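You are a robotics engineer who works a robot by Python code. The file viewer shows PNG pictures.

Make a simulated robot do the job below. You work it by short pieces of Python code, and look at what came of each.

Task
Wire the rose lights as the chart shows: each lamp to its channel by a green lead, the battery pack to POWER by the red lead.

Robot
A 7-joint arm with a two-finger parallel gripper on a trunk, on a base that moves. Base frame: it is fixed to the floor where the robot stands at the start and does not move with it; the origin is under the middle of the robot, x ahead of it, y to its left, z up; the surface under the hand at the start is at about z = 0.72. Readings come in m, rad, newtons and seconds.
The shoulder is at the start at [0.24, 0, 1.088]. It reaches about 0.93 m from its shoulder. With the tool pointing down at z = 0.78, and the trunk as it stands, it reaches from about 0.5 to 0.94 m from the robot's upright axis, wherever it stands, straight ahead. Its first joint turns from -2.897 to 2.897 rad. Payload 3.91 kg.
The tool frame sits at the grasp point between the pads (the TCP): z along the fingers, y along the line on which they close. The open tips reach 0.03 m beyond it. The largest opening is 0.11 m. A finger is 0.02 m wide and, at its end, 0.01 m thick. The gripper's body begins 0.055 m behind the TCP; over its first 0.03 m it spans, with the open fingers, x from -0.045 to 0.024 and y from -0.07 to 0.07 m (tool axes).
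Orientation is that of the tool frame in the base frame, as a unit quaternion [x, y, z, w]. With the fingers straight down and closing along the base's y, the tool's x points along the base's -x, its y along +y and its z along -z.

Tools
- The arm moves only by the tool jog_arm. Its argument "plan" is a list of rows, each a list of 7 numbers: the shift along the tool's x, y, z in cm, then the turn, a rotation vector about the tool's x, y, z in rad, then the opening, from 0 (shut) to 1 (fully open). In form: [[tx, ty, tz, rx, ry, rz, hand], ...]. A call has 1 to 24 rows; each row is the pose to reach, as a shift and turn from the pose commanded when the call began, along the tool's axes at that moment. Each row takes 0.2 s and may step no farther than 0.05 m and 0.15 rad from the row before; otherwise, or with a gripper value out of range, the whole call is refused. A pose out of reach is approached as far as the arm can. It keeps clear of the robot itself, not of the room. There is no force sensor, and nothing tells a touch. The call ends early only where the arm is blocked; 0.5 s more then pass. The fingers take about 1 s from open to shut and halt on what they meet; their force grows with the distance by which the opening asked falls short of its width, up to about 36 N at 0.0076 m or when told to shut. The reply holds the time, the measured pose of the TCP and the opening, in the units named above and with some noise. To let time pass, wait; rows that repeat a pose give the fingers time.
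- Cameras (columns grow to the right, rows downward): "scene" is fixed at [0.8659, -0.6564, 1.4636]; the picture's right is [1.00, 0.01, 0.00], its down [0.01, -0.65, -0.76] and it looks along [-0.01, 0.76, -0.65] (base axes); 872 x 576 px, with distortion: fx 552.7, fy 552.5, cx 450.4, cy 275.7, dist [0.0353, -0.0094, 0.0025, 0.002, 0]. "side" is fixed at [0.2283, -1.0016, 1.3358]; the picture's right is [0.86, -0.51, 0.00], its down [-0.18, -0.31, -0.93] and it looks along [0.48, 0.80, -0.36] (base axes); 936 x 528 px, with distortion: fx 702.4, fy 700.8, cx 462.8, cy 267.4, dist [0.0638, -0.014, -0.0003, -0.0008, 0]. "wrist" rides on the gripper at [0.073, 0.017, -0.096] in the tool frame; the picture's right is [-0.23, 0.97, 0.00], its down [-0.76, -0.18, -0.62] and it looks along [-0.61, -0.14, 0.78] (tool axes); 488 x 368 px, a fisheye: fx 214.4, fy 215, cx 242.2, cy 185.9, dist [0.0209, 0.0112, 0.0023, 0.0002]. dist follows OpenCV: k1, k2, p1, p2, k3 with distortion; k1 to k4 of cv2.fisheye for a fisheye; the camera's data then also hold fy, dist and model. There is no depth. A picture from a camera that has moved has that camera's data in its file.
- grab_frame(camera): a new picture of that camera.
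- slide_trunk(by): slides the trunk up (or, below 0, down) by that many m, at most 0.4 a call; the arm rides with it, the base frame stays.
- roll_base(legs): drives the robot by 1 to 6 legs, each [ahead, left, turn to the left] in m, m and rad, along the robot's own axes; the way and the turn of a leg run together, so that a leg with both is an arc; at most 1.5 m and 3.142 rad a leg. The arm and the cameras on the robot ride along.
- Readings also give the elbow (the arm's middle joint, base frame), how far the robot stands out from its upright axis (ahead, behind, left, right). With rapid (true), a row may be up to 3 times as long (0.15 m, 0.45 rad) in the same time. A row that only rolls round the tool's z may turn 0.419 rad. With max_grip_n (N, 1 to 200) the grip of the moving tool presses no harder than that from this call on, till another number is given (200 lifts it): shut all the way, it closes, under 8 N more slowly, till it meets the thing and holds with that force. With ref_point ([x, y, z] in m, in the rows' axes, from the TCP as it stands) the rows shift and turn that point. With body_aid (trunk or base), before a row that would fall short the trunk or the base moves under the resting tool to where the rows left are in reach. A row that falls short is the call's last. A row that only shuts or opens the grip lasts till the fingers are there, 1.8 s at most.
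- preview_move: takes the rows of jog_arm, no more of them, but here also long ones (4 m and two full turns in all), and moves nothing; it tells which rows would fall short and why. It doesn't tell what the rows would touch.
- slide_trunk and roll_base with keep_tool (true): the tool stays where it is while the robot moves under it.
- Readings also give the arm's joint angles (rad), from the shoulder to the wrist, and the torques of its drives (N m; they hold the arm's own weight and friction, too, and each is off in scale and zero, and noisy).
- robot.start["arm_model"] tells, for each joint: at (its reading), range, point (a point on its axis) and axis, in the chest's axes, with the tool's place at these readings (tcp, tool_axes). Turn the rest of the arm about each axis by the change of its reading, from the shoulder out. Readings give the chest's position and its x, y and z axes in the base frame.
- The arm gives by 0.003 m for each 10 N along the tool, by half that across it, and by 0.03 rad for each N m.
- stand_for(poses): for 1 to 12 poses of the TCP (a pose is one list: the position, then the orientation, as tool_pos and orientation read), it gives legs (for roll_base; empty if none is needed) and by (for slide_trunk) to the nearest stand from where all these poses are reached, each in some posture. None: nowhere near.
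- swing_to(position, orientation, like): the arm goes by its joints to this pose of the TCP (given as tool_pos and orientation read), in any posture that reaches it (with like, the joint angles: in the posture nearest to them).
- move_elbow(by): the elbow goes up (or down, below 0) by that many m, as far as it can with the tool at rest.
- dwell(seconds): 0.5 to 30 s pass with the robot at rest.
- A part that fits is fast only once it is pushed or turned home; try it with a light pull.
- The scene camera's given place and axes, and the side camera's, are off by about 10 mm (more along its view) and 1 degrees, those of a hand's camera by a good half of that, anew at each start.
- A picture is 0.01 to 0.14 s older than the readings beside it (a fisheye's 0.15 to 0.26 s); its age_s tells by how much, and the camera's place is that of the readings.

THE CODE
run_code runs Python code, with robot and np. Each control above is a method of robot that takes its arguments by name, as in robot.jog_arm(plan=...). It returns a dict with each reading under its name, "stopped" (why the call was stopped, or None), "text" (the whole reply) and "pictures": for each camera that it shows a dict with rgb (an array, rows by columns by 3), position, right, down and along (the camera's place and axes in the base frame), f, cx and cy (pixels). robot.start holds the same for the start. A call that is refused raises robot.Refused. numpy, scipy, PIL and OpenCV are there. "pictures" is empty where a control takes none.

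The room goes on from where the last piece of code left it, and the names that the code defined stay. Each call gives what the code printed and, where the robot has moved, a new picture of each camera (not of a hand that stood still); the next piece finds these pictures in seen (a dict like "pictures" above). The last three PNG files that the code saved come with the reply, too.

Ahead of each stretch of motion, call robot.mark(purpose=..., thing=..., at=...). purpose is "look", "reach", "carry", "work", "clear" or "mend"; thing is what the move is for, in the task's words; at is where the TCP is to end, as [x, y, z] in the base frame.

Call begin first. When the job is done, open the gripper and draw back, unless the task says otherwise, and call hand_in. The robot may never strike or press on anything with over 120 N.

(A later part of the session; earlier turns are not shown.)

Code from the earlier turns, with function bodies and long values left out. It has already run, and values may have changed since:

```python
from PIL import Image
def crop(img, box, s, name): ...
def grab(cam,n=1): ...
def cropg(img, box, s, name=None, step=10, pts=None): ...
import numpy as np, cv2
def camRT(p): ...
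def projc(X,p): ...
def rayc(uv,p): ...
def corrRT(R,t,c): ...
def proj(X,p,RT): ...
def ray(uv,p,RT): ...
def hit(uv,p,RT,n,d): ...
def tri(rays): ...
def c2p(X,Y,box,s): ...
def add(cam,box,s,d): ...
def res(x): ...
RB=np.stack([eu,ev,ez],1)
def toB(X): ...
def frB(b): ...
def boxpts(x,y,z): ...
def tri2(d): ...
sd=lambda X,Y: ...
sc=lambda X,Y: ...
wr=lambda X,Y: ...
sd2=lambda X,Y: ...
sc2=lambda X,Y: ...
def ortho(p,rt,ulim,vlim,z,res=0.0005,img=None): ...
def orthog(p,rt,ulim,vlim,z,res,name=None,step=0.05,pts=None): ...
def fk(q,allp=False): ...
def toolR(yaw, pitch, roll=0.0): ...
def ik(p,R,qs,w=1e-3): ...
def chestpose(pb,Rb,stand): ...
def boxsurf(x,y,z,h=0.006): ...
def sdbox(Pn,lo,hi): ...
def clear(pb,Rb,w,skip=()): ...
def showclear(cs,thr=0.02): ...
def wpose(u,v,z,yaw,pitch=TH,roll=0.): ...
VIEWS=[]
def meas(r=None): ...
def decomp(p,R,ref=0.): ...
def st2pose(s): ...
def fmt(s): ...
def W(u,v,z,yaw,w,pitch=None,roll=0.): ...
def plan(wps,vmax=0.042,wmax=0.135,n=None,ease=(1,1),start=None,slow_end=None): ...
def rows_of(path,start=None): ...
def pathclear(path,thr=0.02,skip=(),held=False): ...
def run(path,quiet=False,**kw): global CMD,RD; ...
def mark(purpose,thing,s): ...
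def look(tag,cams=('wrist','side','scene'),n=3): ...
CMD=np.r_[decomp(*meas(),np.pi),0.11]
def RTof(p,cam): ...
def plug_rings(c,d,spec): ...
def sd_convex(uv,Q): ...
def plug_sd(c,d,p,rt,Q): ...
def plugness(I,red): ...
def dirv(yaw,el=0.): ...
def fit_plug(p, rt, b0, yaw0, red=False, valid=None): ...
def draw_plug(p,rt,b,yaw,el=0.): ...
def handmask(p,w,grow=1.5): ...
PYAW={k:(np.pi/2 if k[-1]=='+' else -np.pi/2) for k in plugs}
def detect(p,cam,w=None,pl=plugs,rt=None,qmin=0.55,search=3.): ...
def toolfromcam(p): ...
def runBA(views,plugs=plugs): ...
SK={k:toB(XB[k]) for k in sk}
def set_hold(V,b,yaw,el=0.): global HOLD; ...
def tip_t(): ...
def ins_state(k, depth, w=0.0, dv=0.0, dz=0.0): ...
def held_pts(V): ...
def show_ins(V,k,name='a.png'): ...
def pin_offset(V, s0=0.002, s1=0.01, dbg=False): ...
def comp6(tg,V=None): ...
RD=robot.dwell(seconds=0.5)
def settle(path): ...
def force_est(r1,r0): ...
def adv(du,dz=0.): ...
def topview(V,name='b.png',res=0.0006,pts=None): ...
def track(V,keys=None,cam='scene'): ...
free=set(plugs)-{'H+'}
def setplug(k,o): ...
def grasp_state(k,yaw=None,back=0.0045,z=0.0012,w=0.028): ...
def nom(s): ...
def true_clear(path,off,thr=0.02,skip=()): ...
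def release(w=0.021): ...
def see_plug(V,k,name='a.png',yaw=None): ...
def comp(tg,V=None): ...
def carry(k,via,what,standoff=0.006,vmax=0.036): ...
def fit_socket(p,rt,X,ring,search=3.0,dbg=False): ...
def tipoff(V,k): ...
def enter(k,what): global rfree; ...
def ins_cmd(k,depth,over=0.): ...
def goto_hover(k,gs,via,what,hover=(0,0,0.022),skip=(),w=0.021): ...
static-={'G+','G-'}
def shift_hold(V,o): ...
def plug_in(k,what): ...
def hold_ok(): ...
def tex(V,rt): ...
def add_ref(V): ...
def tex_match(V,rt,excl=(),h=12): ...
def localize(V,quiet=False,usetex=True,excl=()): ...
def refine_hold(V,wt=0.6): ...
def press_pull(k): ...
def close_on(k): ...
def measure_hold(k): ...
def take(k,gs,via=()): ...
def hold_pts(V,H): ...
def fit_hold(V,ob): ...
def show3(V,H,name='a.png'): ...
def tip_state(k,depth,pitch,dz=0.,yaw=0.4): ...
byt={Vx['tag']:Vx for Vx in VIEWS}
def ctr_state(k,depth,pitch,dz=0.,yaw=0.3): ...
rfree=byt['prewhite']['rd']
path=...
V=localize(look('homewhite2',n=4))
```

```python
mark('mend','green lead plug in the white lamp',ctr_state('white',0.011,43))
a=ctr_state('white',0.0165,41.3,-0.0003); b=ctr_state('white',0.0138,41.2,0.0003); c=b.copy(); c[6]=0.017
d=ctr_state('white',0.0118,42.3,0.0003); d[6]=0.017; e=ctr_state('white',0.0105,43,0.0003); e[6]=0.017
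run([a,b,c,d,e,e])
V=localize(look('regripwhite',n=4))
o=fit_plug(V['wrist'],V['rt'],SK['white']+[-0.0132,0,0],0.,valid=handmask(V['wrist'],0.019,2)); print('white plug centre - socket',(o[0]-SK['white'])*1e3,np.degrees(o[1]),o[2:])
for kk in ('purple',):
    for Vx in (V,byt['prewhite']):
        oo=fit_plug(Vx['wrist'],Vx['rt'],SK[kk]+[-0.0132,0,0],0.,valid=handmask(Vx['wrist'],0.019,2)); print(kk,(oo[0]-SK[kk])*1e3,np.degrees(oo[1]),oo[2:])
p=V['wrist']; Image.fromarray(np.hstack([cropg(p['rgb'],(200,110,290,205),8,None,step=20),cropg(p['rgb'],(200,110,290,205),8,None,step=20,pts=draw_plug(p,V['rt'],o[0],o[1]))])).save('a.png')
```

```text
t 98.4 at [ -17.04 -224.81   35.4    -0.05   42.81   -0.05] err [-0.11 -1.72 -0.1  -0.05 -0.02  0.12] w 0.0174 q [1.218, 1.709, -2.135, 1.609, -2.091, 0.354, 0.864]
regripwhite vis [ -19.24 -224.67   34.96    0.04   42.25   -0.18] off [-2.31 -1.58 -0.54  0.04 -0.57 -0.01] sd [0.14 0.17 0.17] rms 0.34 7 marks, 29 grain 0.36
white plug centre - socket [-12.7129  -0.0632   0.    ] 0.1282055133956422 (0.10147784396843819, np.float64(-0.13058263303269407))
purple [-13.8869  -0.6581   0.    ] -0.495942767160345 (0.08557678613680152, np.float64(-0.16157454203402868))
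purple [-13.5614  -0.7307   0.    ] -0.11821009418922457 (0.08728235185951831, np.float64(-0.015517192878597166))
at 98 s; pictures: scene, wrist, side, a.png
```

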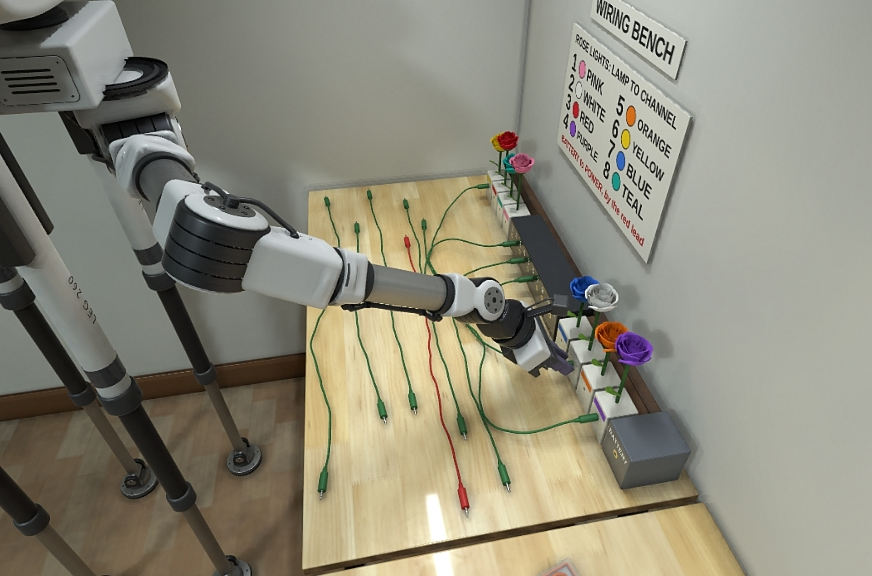

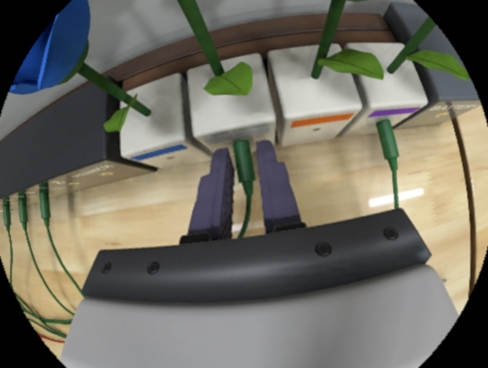

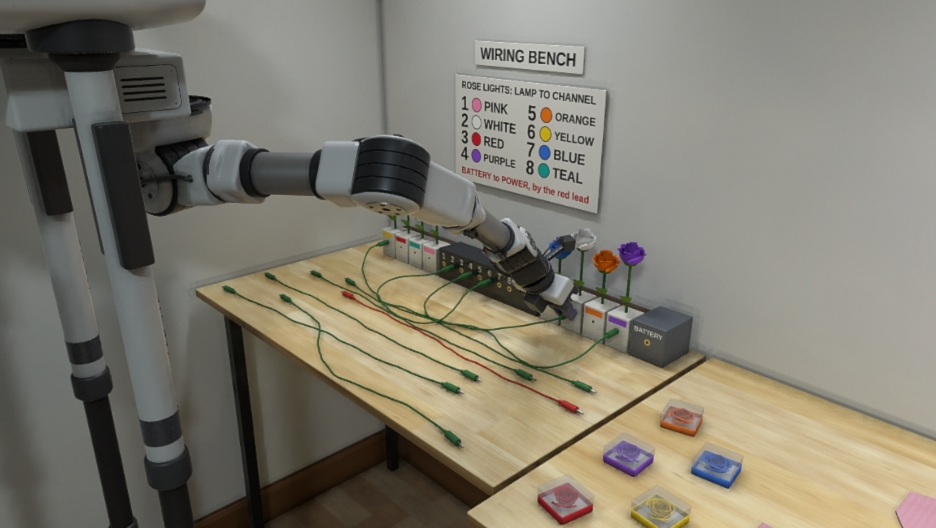

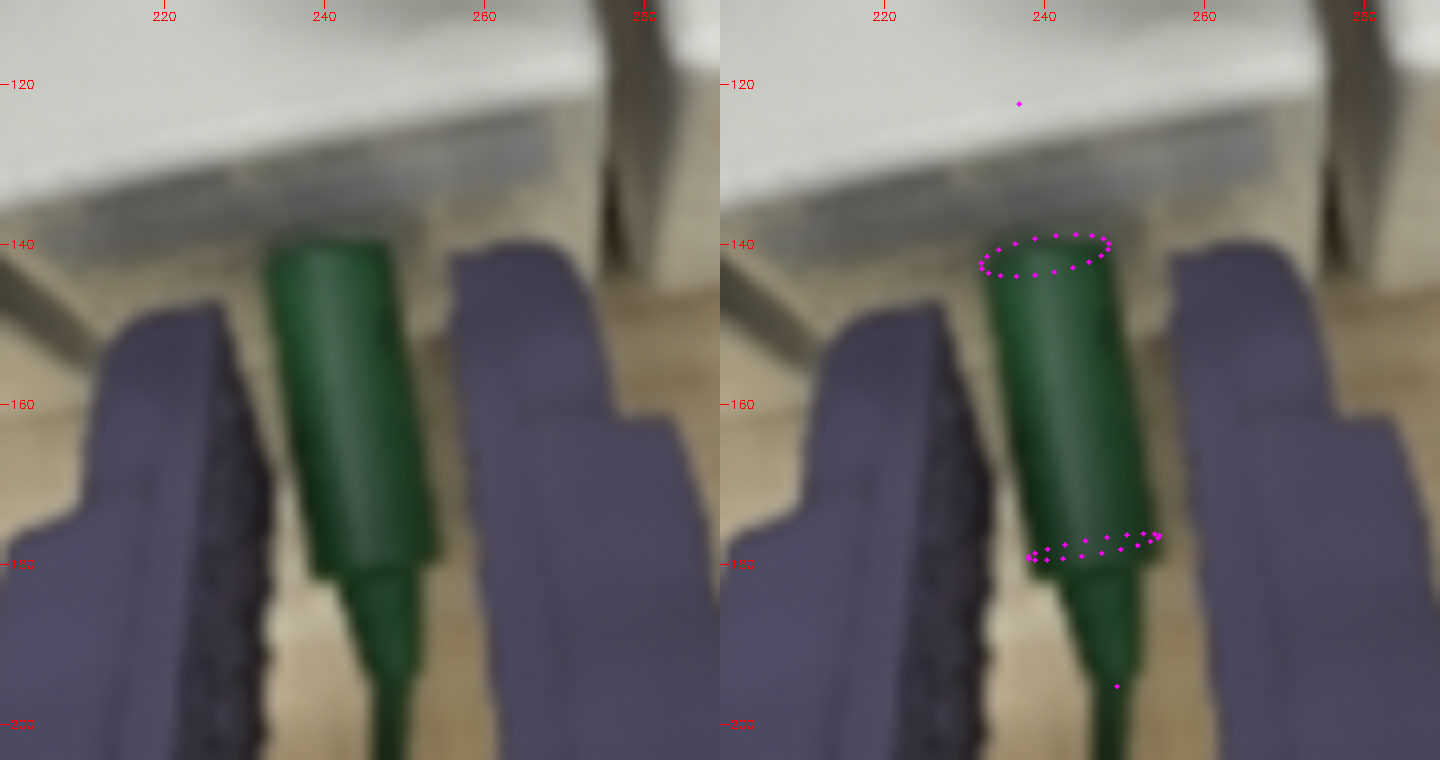

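```python
s=CMD.copy(); s[1]+=0.0011; s2=s.copy(); s2[6]=0
mark('work','green lead plug into the white lamp',s)
run([s,s2])
V=localize(look('regripped',n=3)); u0=V['st'][0]; rfree=V['rd']
run([adv(0.002,-0.0006),adv(0.004,-0.0013),adv(0.0046,-0.0015),adv(0.0047,-0.0015)],quiet=True); print('press',force_est(RD,rfree))
V=localize(look('homewhite3',cams=('wrist',),n=3)); u1=V['st'][0]
run([adv(-0.0035,0.0011),adv(-0.006,0.002),adv(-0.0065,0.0021),adv(-0.0066,0.0021)],quiet=True); print('pull',force_est(RD,rfree))
V=localize(look('pullwhite',n=3)); print('moved by press',(u1-u0)*1e3,'by pull',(V['st'][0]-u1)*1e3)
Image.fromarray(np.hstack([cropg(Vx['wrist']['rgb'],(200,110,290,205),6,None,step=20) for Vx in VIEWS[-3:]])).save('a.png')
o=track(V,['E+','D+','R+','C+','B+','A+','E-','D-','R-','C-','B-','A-']); topview(V)
```

```text
t 99.1 at [ -17.64 -222.68   33.9     0.1    42.81    0.02] err [-0.71 -0.69 -1.6   0.1  -0.01  0.18] w 0.0103 q [1.222, 1.707, -2.131, 1.614, -2.1, 0.358, 0.869]
regripped vis [ -20.56 -223.4    34.59    0.11   42.78    0.08] off [-3.62 -1.41 -0.91  0.11 -0.04  0.25] sd [0.11 0.13 0.14] rms 0.33 7 marks, 30 grain 0.4
press [13.3 -2.3 -3.1]
homewhite3 vis [ -20.5  -223.36   34.72    0.12   42.44    0.23] off [-8.27 -1.37  0.73  0.13 -0.38  0.4 ] sd [0.11 0.14 0.16] rms 0.35 7 marks, 32 grain 0.39
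pull [-4.5  1.4  3.2]
pullwhite vis [ -20.5  -223.24   34.73    0.05   42.61    0.12] off [-1.66 -1.24 -1.36  0.05 -0.21  0.29] sd [0.12 0.14 0.16] rms 0.33 7 marks, 32 grain 0.43
moved by press 0.056149137202317345 by pull 0.003972652801852161
E+ moved [-1.1 -2.2] yaw 82.8 rms 0.069
at 101 s; pictures: scene, wrist, side, a.png, b.png
```

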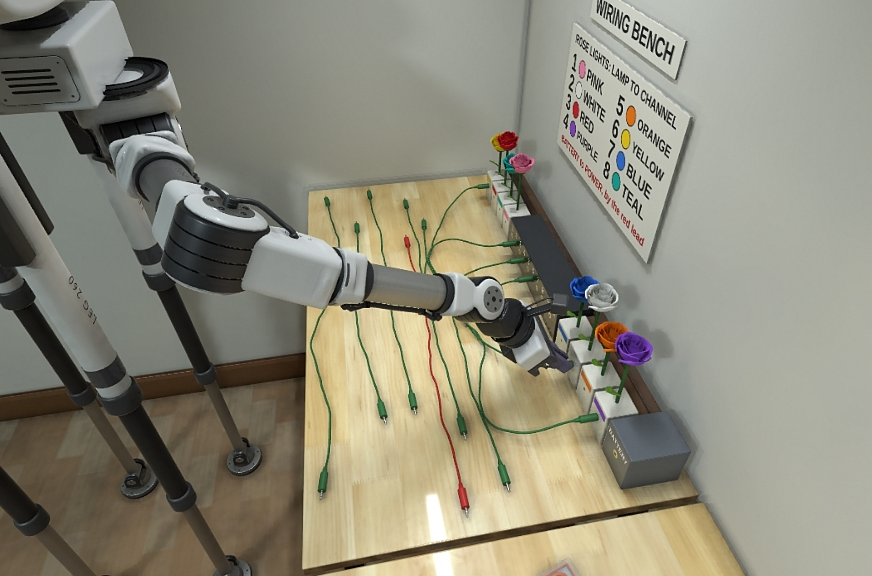

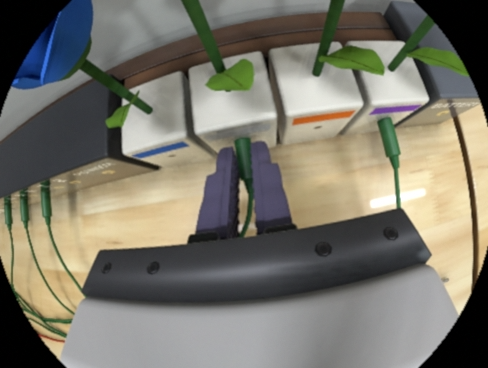

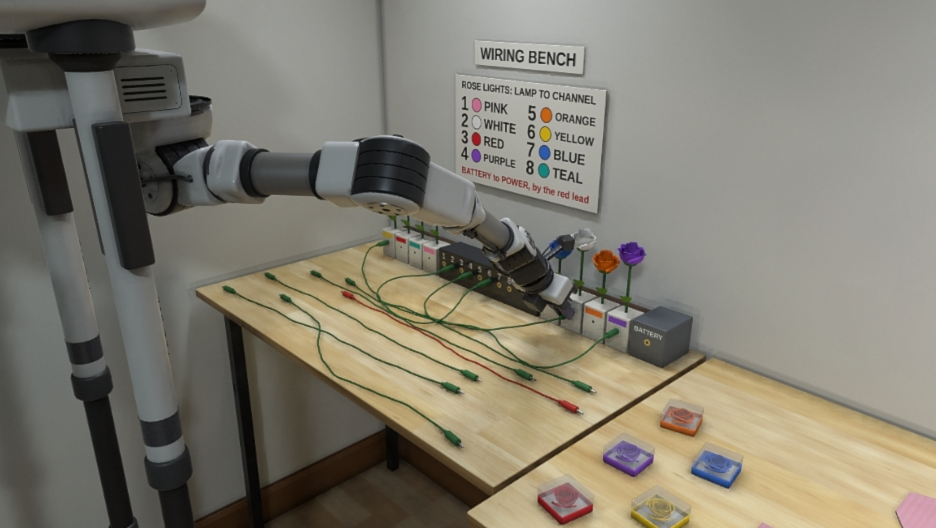

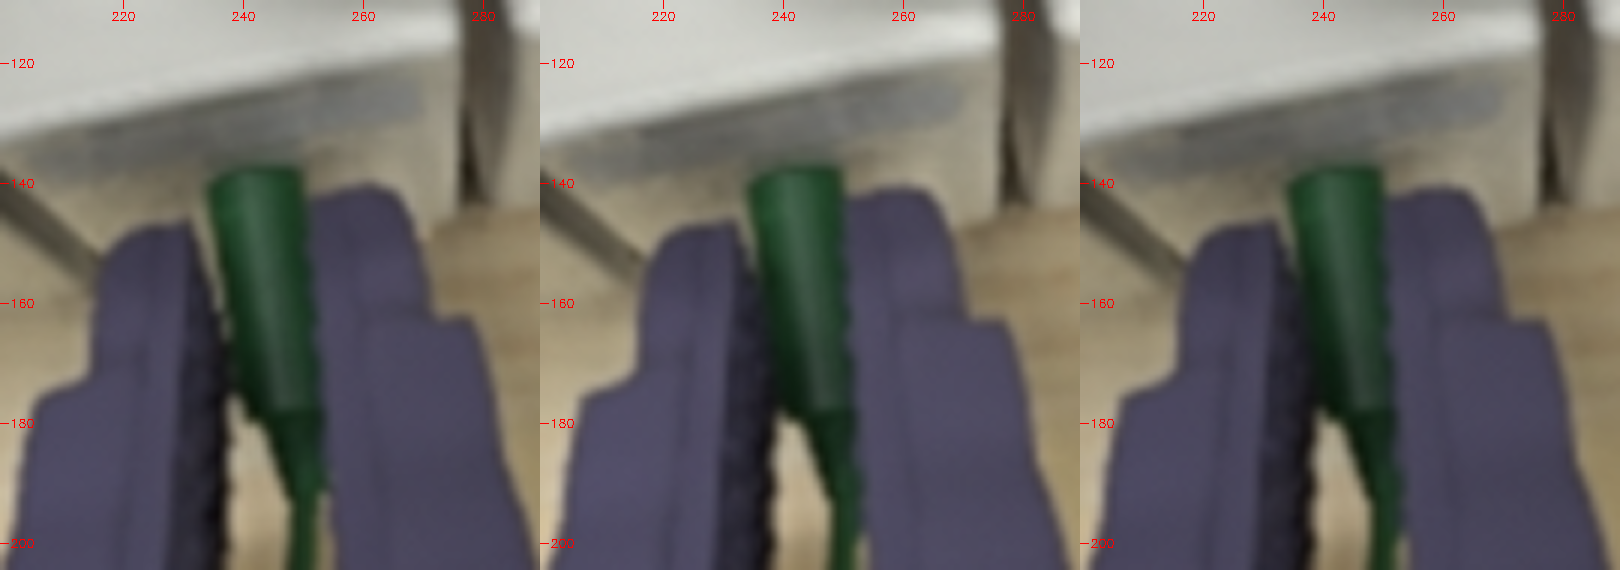

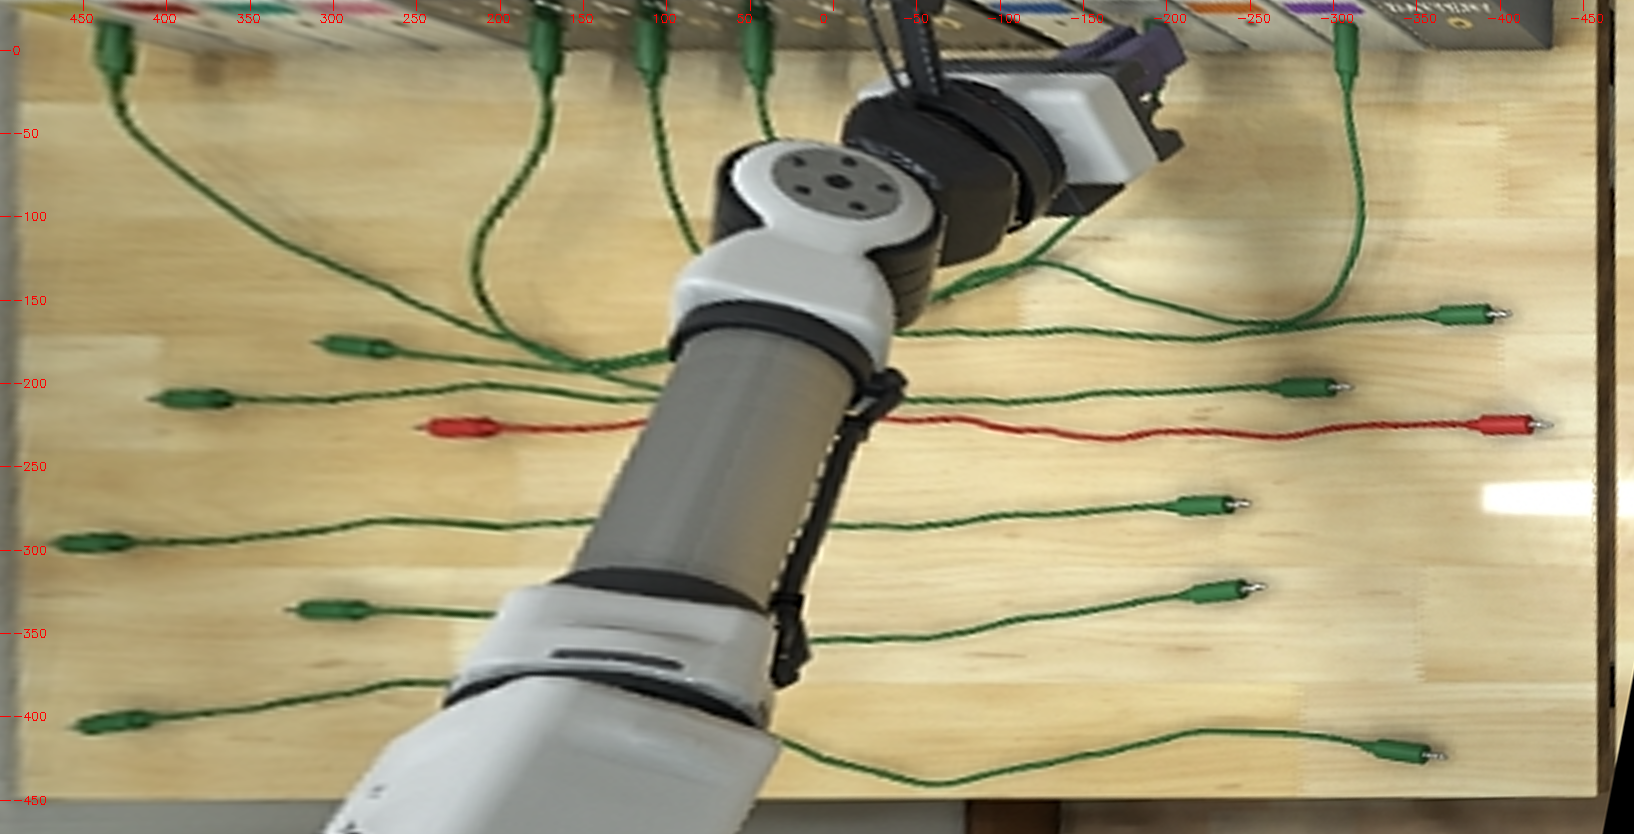

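```python
setplug('E+',o['E+']); static.discard('E+')
def take(k,gs,via=()):
    path=list(plan([comp(v) for v in via]+[comp(gs)],vmax=0.014)); s=path[-1].copy(); s[6]=0
    static.discard(k); free.discard(k); run(path+[s,s]); return measure_hold(k)
PYAW['E-']=o['E-'][1]
gs=grasp_state('E-',back=0.0052,w=0.021); print(fmt(gs))
V=goto_hover('E-',gs,[W(-0.09,-0.25,0.09,-25,0.021),W(-0.15,-0.345,0.06,-78,0.021)],'fourth green lead, right plug',skip=('white',))
```

```text
[-159.62 -375.1     1.5   -88.01   43.      0.  ]
17 {'fing-row': 6.5}
t 105.2 at [-157.05 -375.25   23.88  -87.69   43.2     0.03] err [ 0.26 -0.45 -0.02  0.33  0.2   0.03] w 0.0213 q [1.29, 1.518, -1.937, 1.588, -2.351, 1.492, 2.025]
hoverE- vis [-159.26 -372.81   21.7   -87.96   43.09   -0.06] off [-1.94  1.99 -2.2   0.05  0.09 -0.06] sd [0.21 0.21 0.14] rms 0.19 2 marks, 66 grain 0.24
E- [-159.51 -380.82    6.1 ] yaw -88.44 rms 0.068 grow -0.09 shift [-0.1 -0.5  0. ]
at 105 s; pictures: scene, wrist, side, a.png, b.png
```

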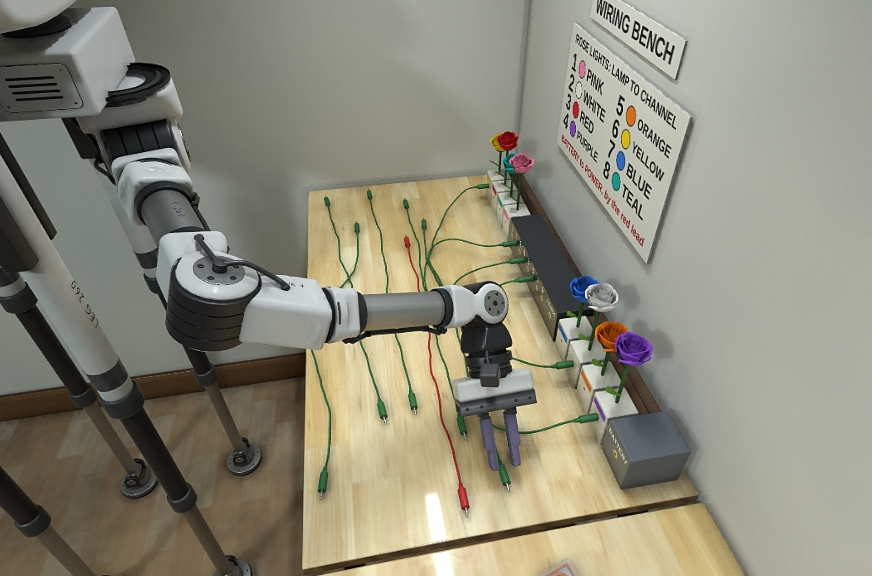

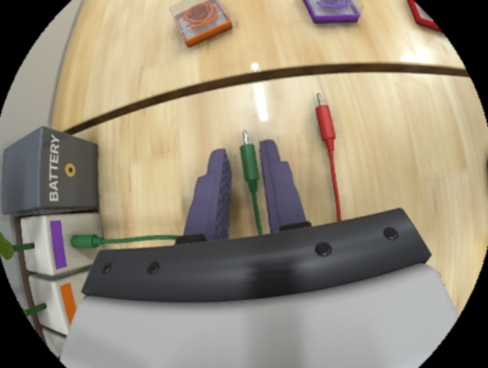

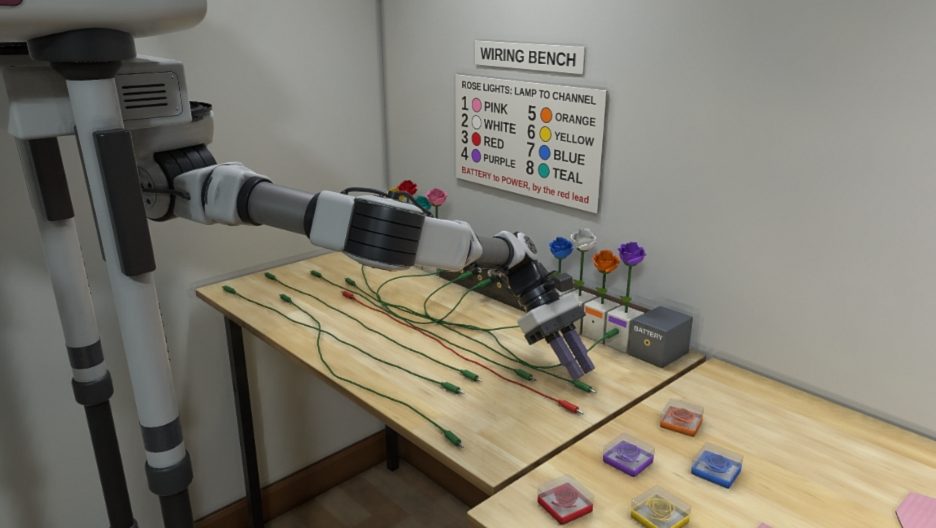

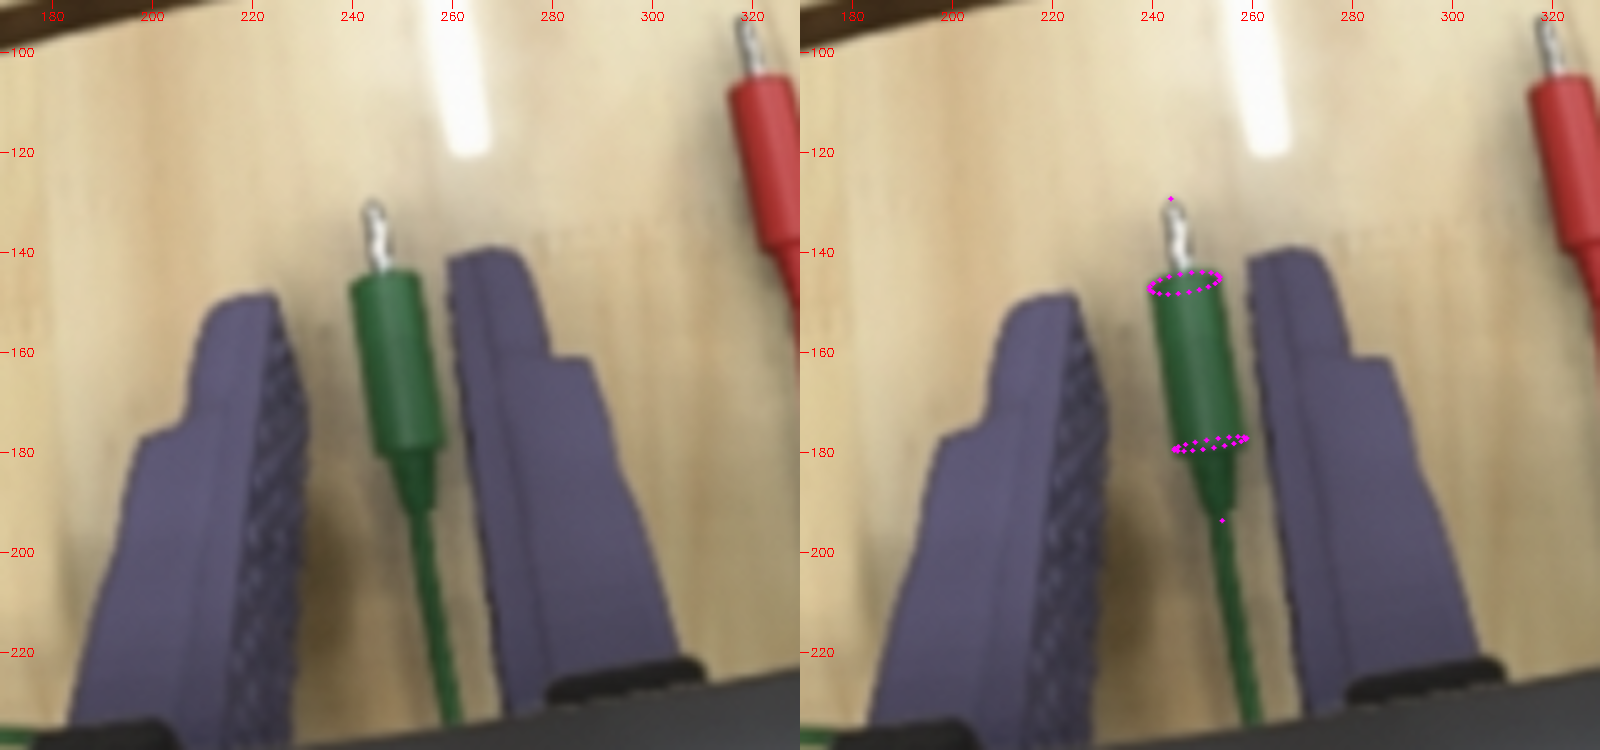

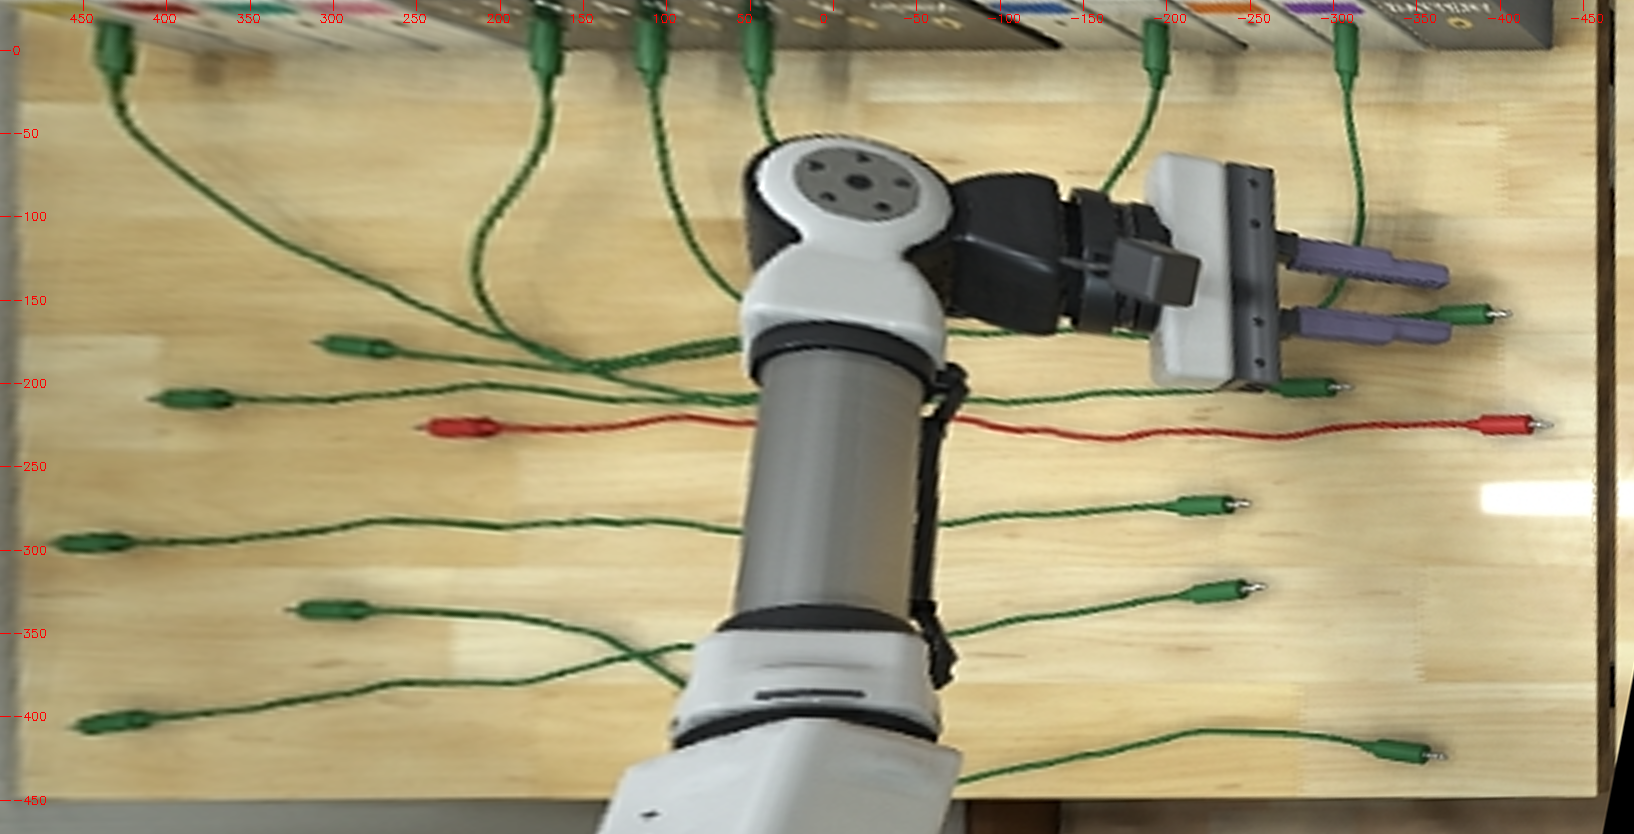

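```python
add_ref(V)
gs=grasp_state('E-',back=0.0052,z=-0.0002,w=0.021)
V=take('E-',gs); hold_ok()
V=carry('c8',[W(-0.160,-0.366,0.024,-80,0),W(-0.135,-0.315,0.072,-38,0),W(-0.09,-0.19,0.088,-4,0),W(-0.068,-0.08,0.07,0,0),W(-0.053,-0.057,0.042,0,0)],'green lead plug to channel 8',vmax=0.038)
```

```text
t 107.2 at [-157.75 -378.19    3.79  -88.2    43.2     0.06] err [-0.05 -0.58  1.49  0.24  0.2   0.06] w 0.0099 q [1.278, 1.487, -1.958, 1.548, -2.375, 1.47, 2.035]
heldE- vis [-159.93 -377.44    1.23  -88.4    43.13   -0.07] off [-2.22  0.17 -1.07  0.04  0.13 -0.07] sd [0.15 0.17 0.12] rms 0.13 2 marks, 61 grain 0.2
E- [-159.71 -380.81    6.1 ] yaw -85.7 rms 0.043 grow 0.56 shift [0.1 0.6 0. ]
hold: centre from wedge [3.38 0.11 4.86] yaw 2.7 el -0.12
pin offset -0.28 0.073 pin mid lateral 0.84 yaw 0.68
20 {'fing-table': 1.9}
t 111.3 at [-33.85 -56.56  35.53  -0.27  43.39  -0.02] err [ 0.67 -0.6   0.19  0.41  0.26 -0.02] w 0.0098 q [1.122, 1.606, -1.99, 1.911, -2.485, 0.77, 1.299]
prec8 vis [-35.8  -57.22  34.1   -0.35  43.22  -0.15] off [-1.28 -1.26 -1.23  0.33  0.09 -0.15] sd [0.09 0.08 0.12] rms 0.22 10 marks, 42 grain 0.36
tip - socket (mm) [-4.99 -0.77 -0.78]
pin [-0.0002  0.1024]
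at 111 s; pictures: scene, wrist, side, c.png, a.png, b.png
```

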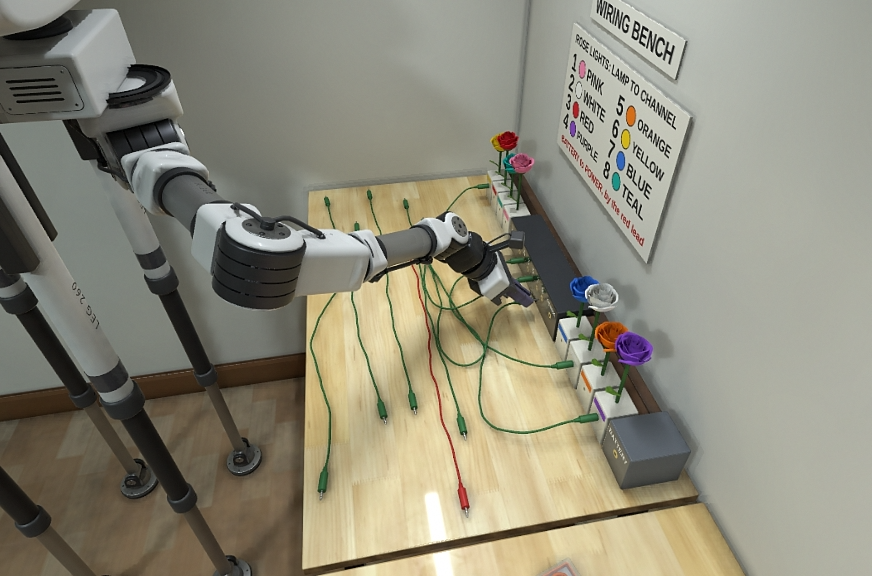

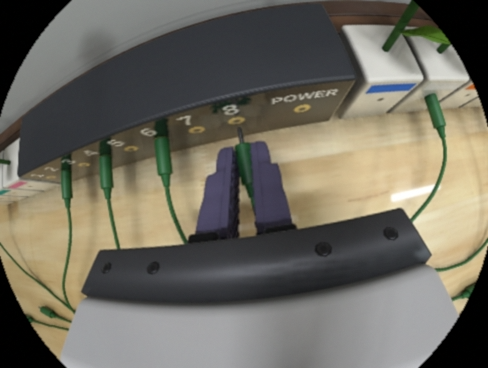

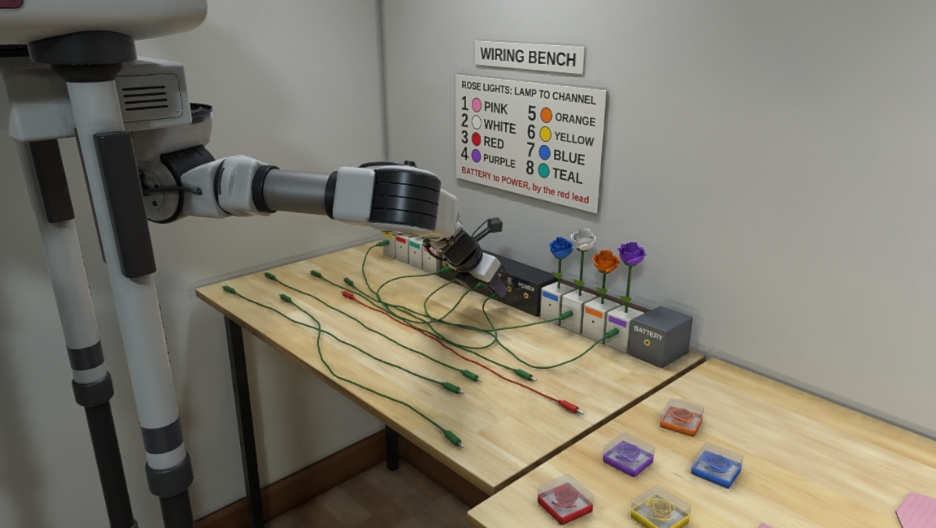

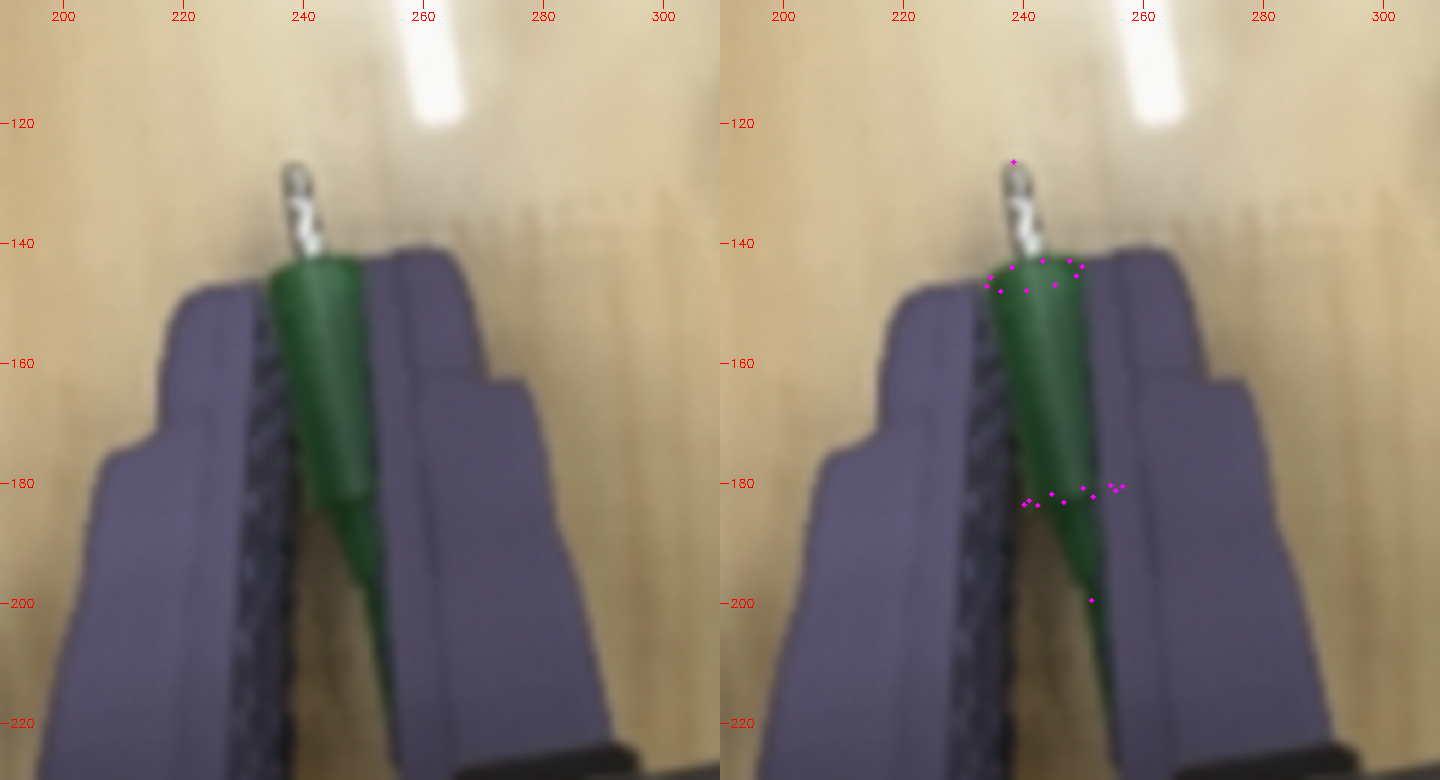

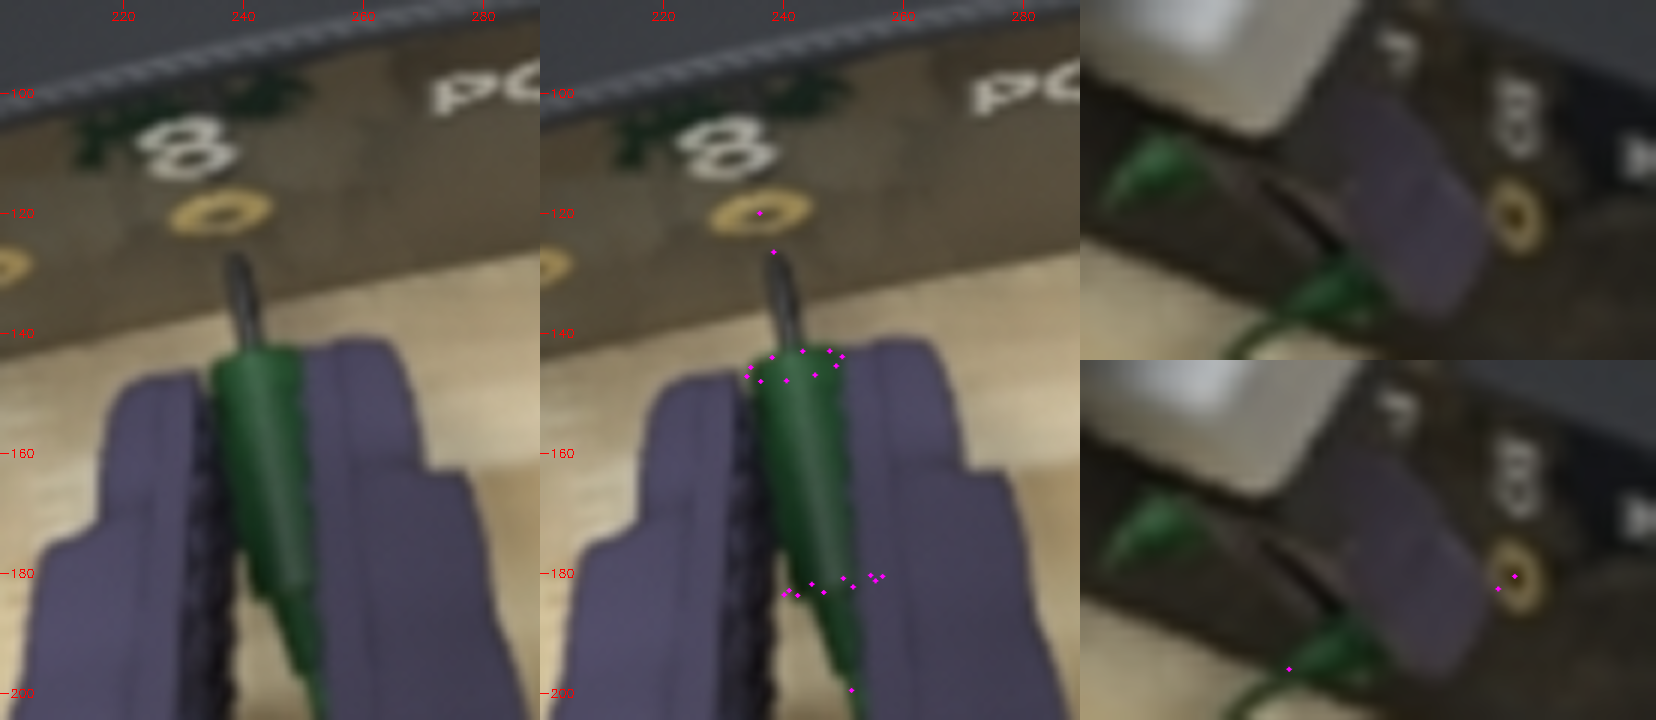

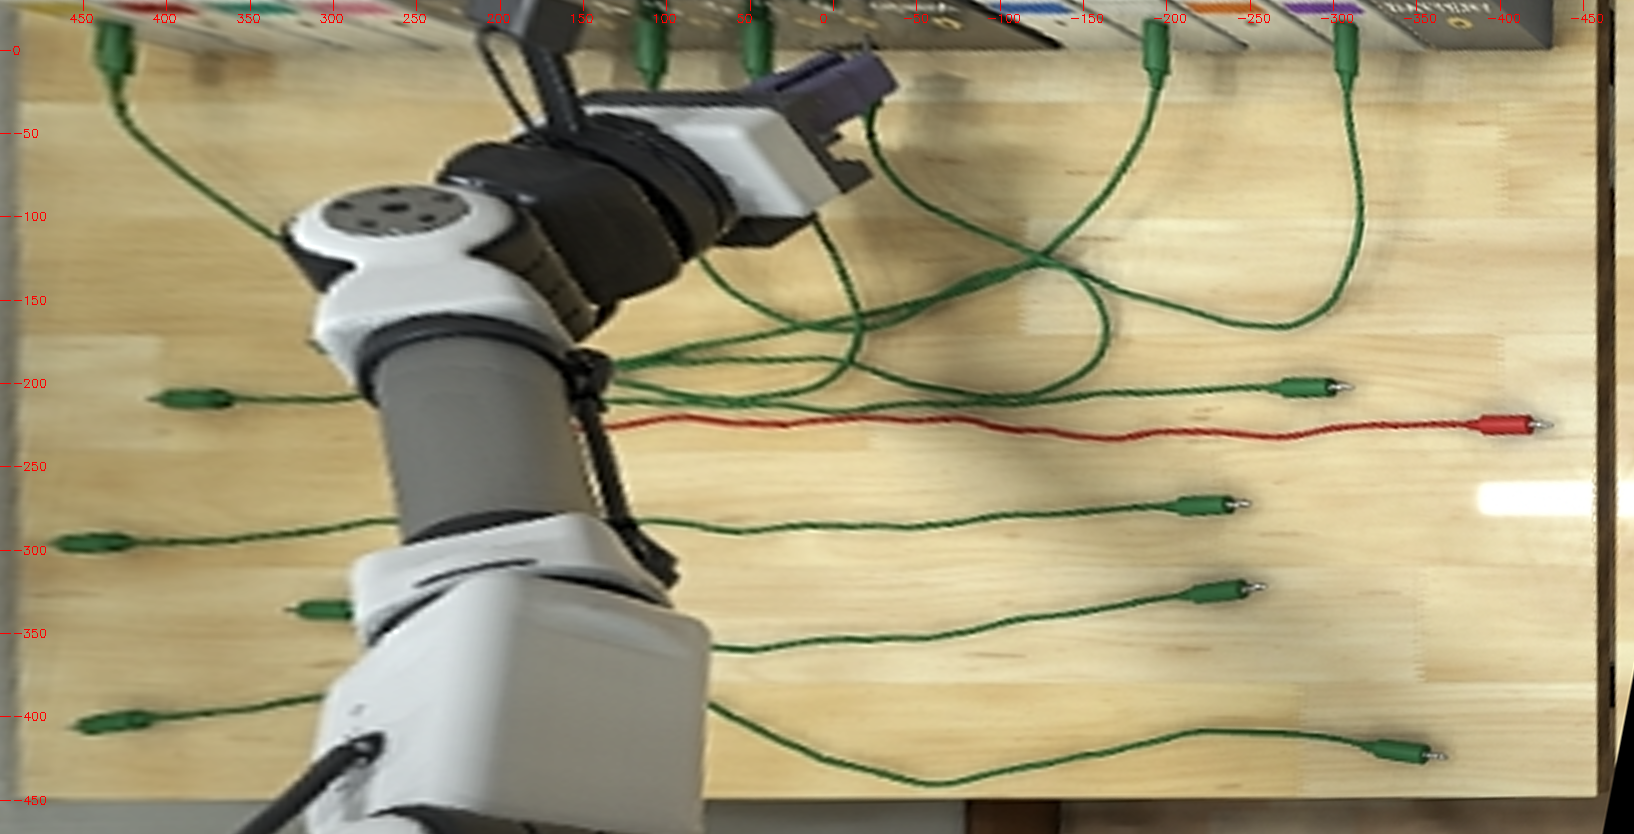

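```python
V=plug_in('c8','green lead plug into channel 8')
```

```text
t 113.1 at [-25.96 -55.56  37.53  -0.88  43.39  -0.02] err [-1.92 -0.56  1.36  0.13  0.36 -0.17] w 0.0098 q [1.103, 1.602, -1.981, 1.887, -2.473, 0.78, 1.299]
inc8 vis [-27.7  -56.17  35.17  -1.05  43.1   -0.23] off [-3.67 -1.17 -0.99 -0.03  0.07 -0.37] sd [0.11 0.1  0.14] rms 0.32 9 marks, 29 grain 0.52
tip - socket (mm) [ 3.12 -0.09  0.22]
force [0.7 2.3 0.5]
press force [ 8.9  2.  -2.9]
home depth [13.21  0.04  0.36] off [-7.59 -1.06  0.64 -0.01  0.11 -0.44]
pull force [-9.5  1.6  2.4]
tip - socket (mm) [13.6   0.07  0.5 ]
moved under pull 0.39 off [-0.26 -1.07 -1.73  0.06  0.56 -0.41]
at 115 s; pictures: scene, wrist, side, a.png, b.png
```

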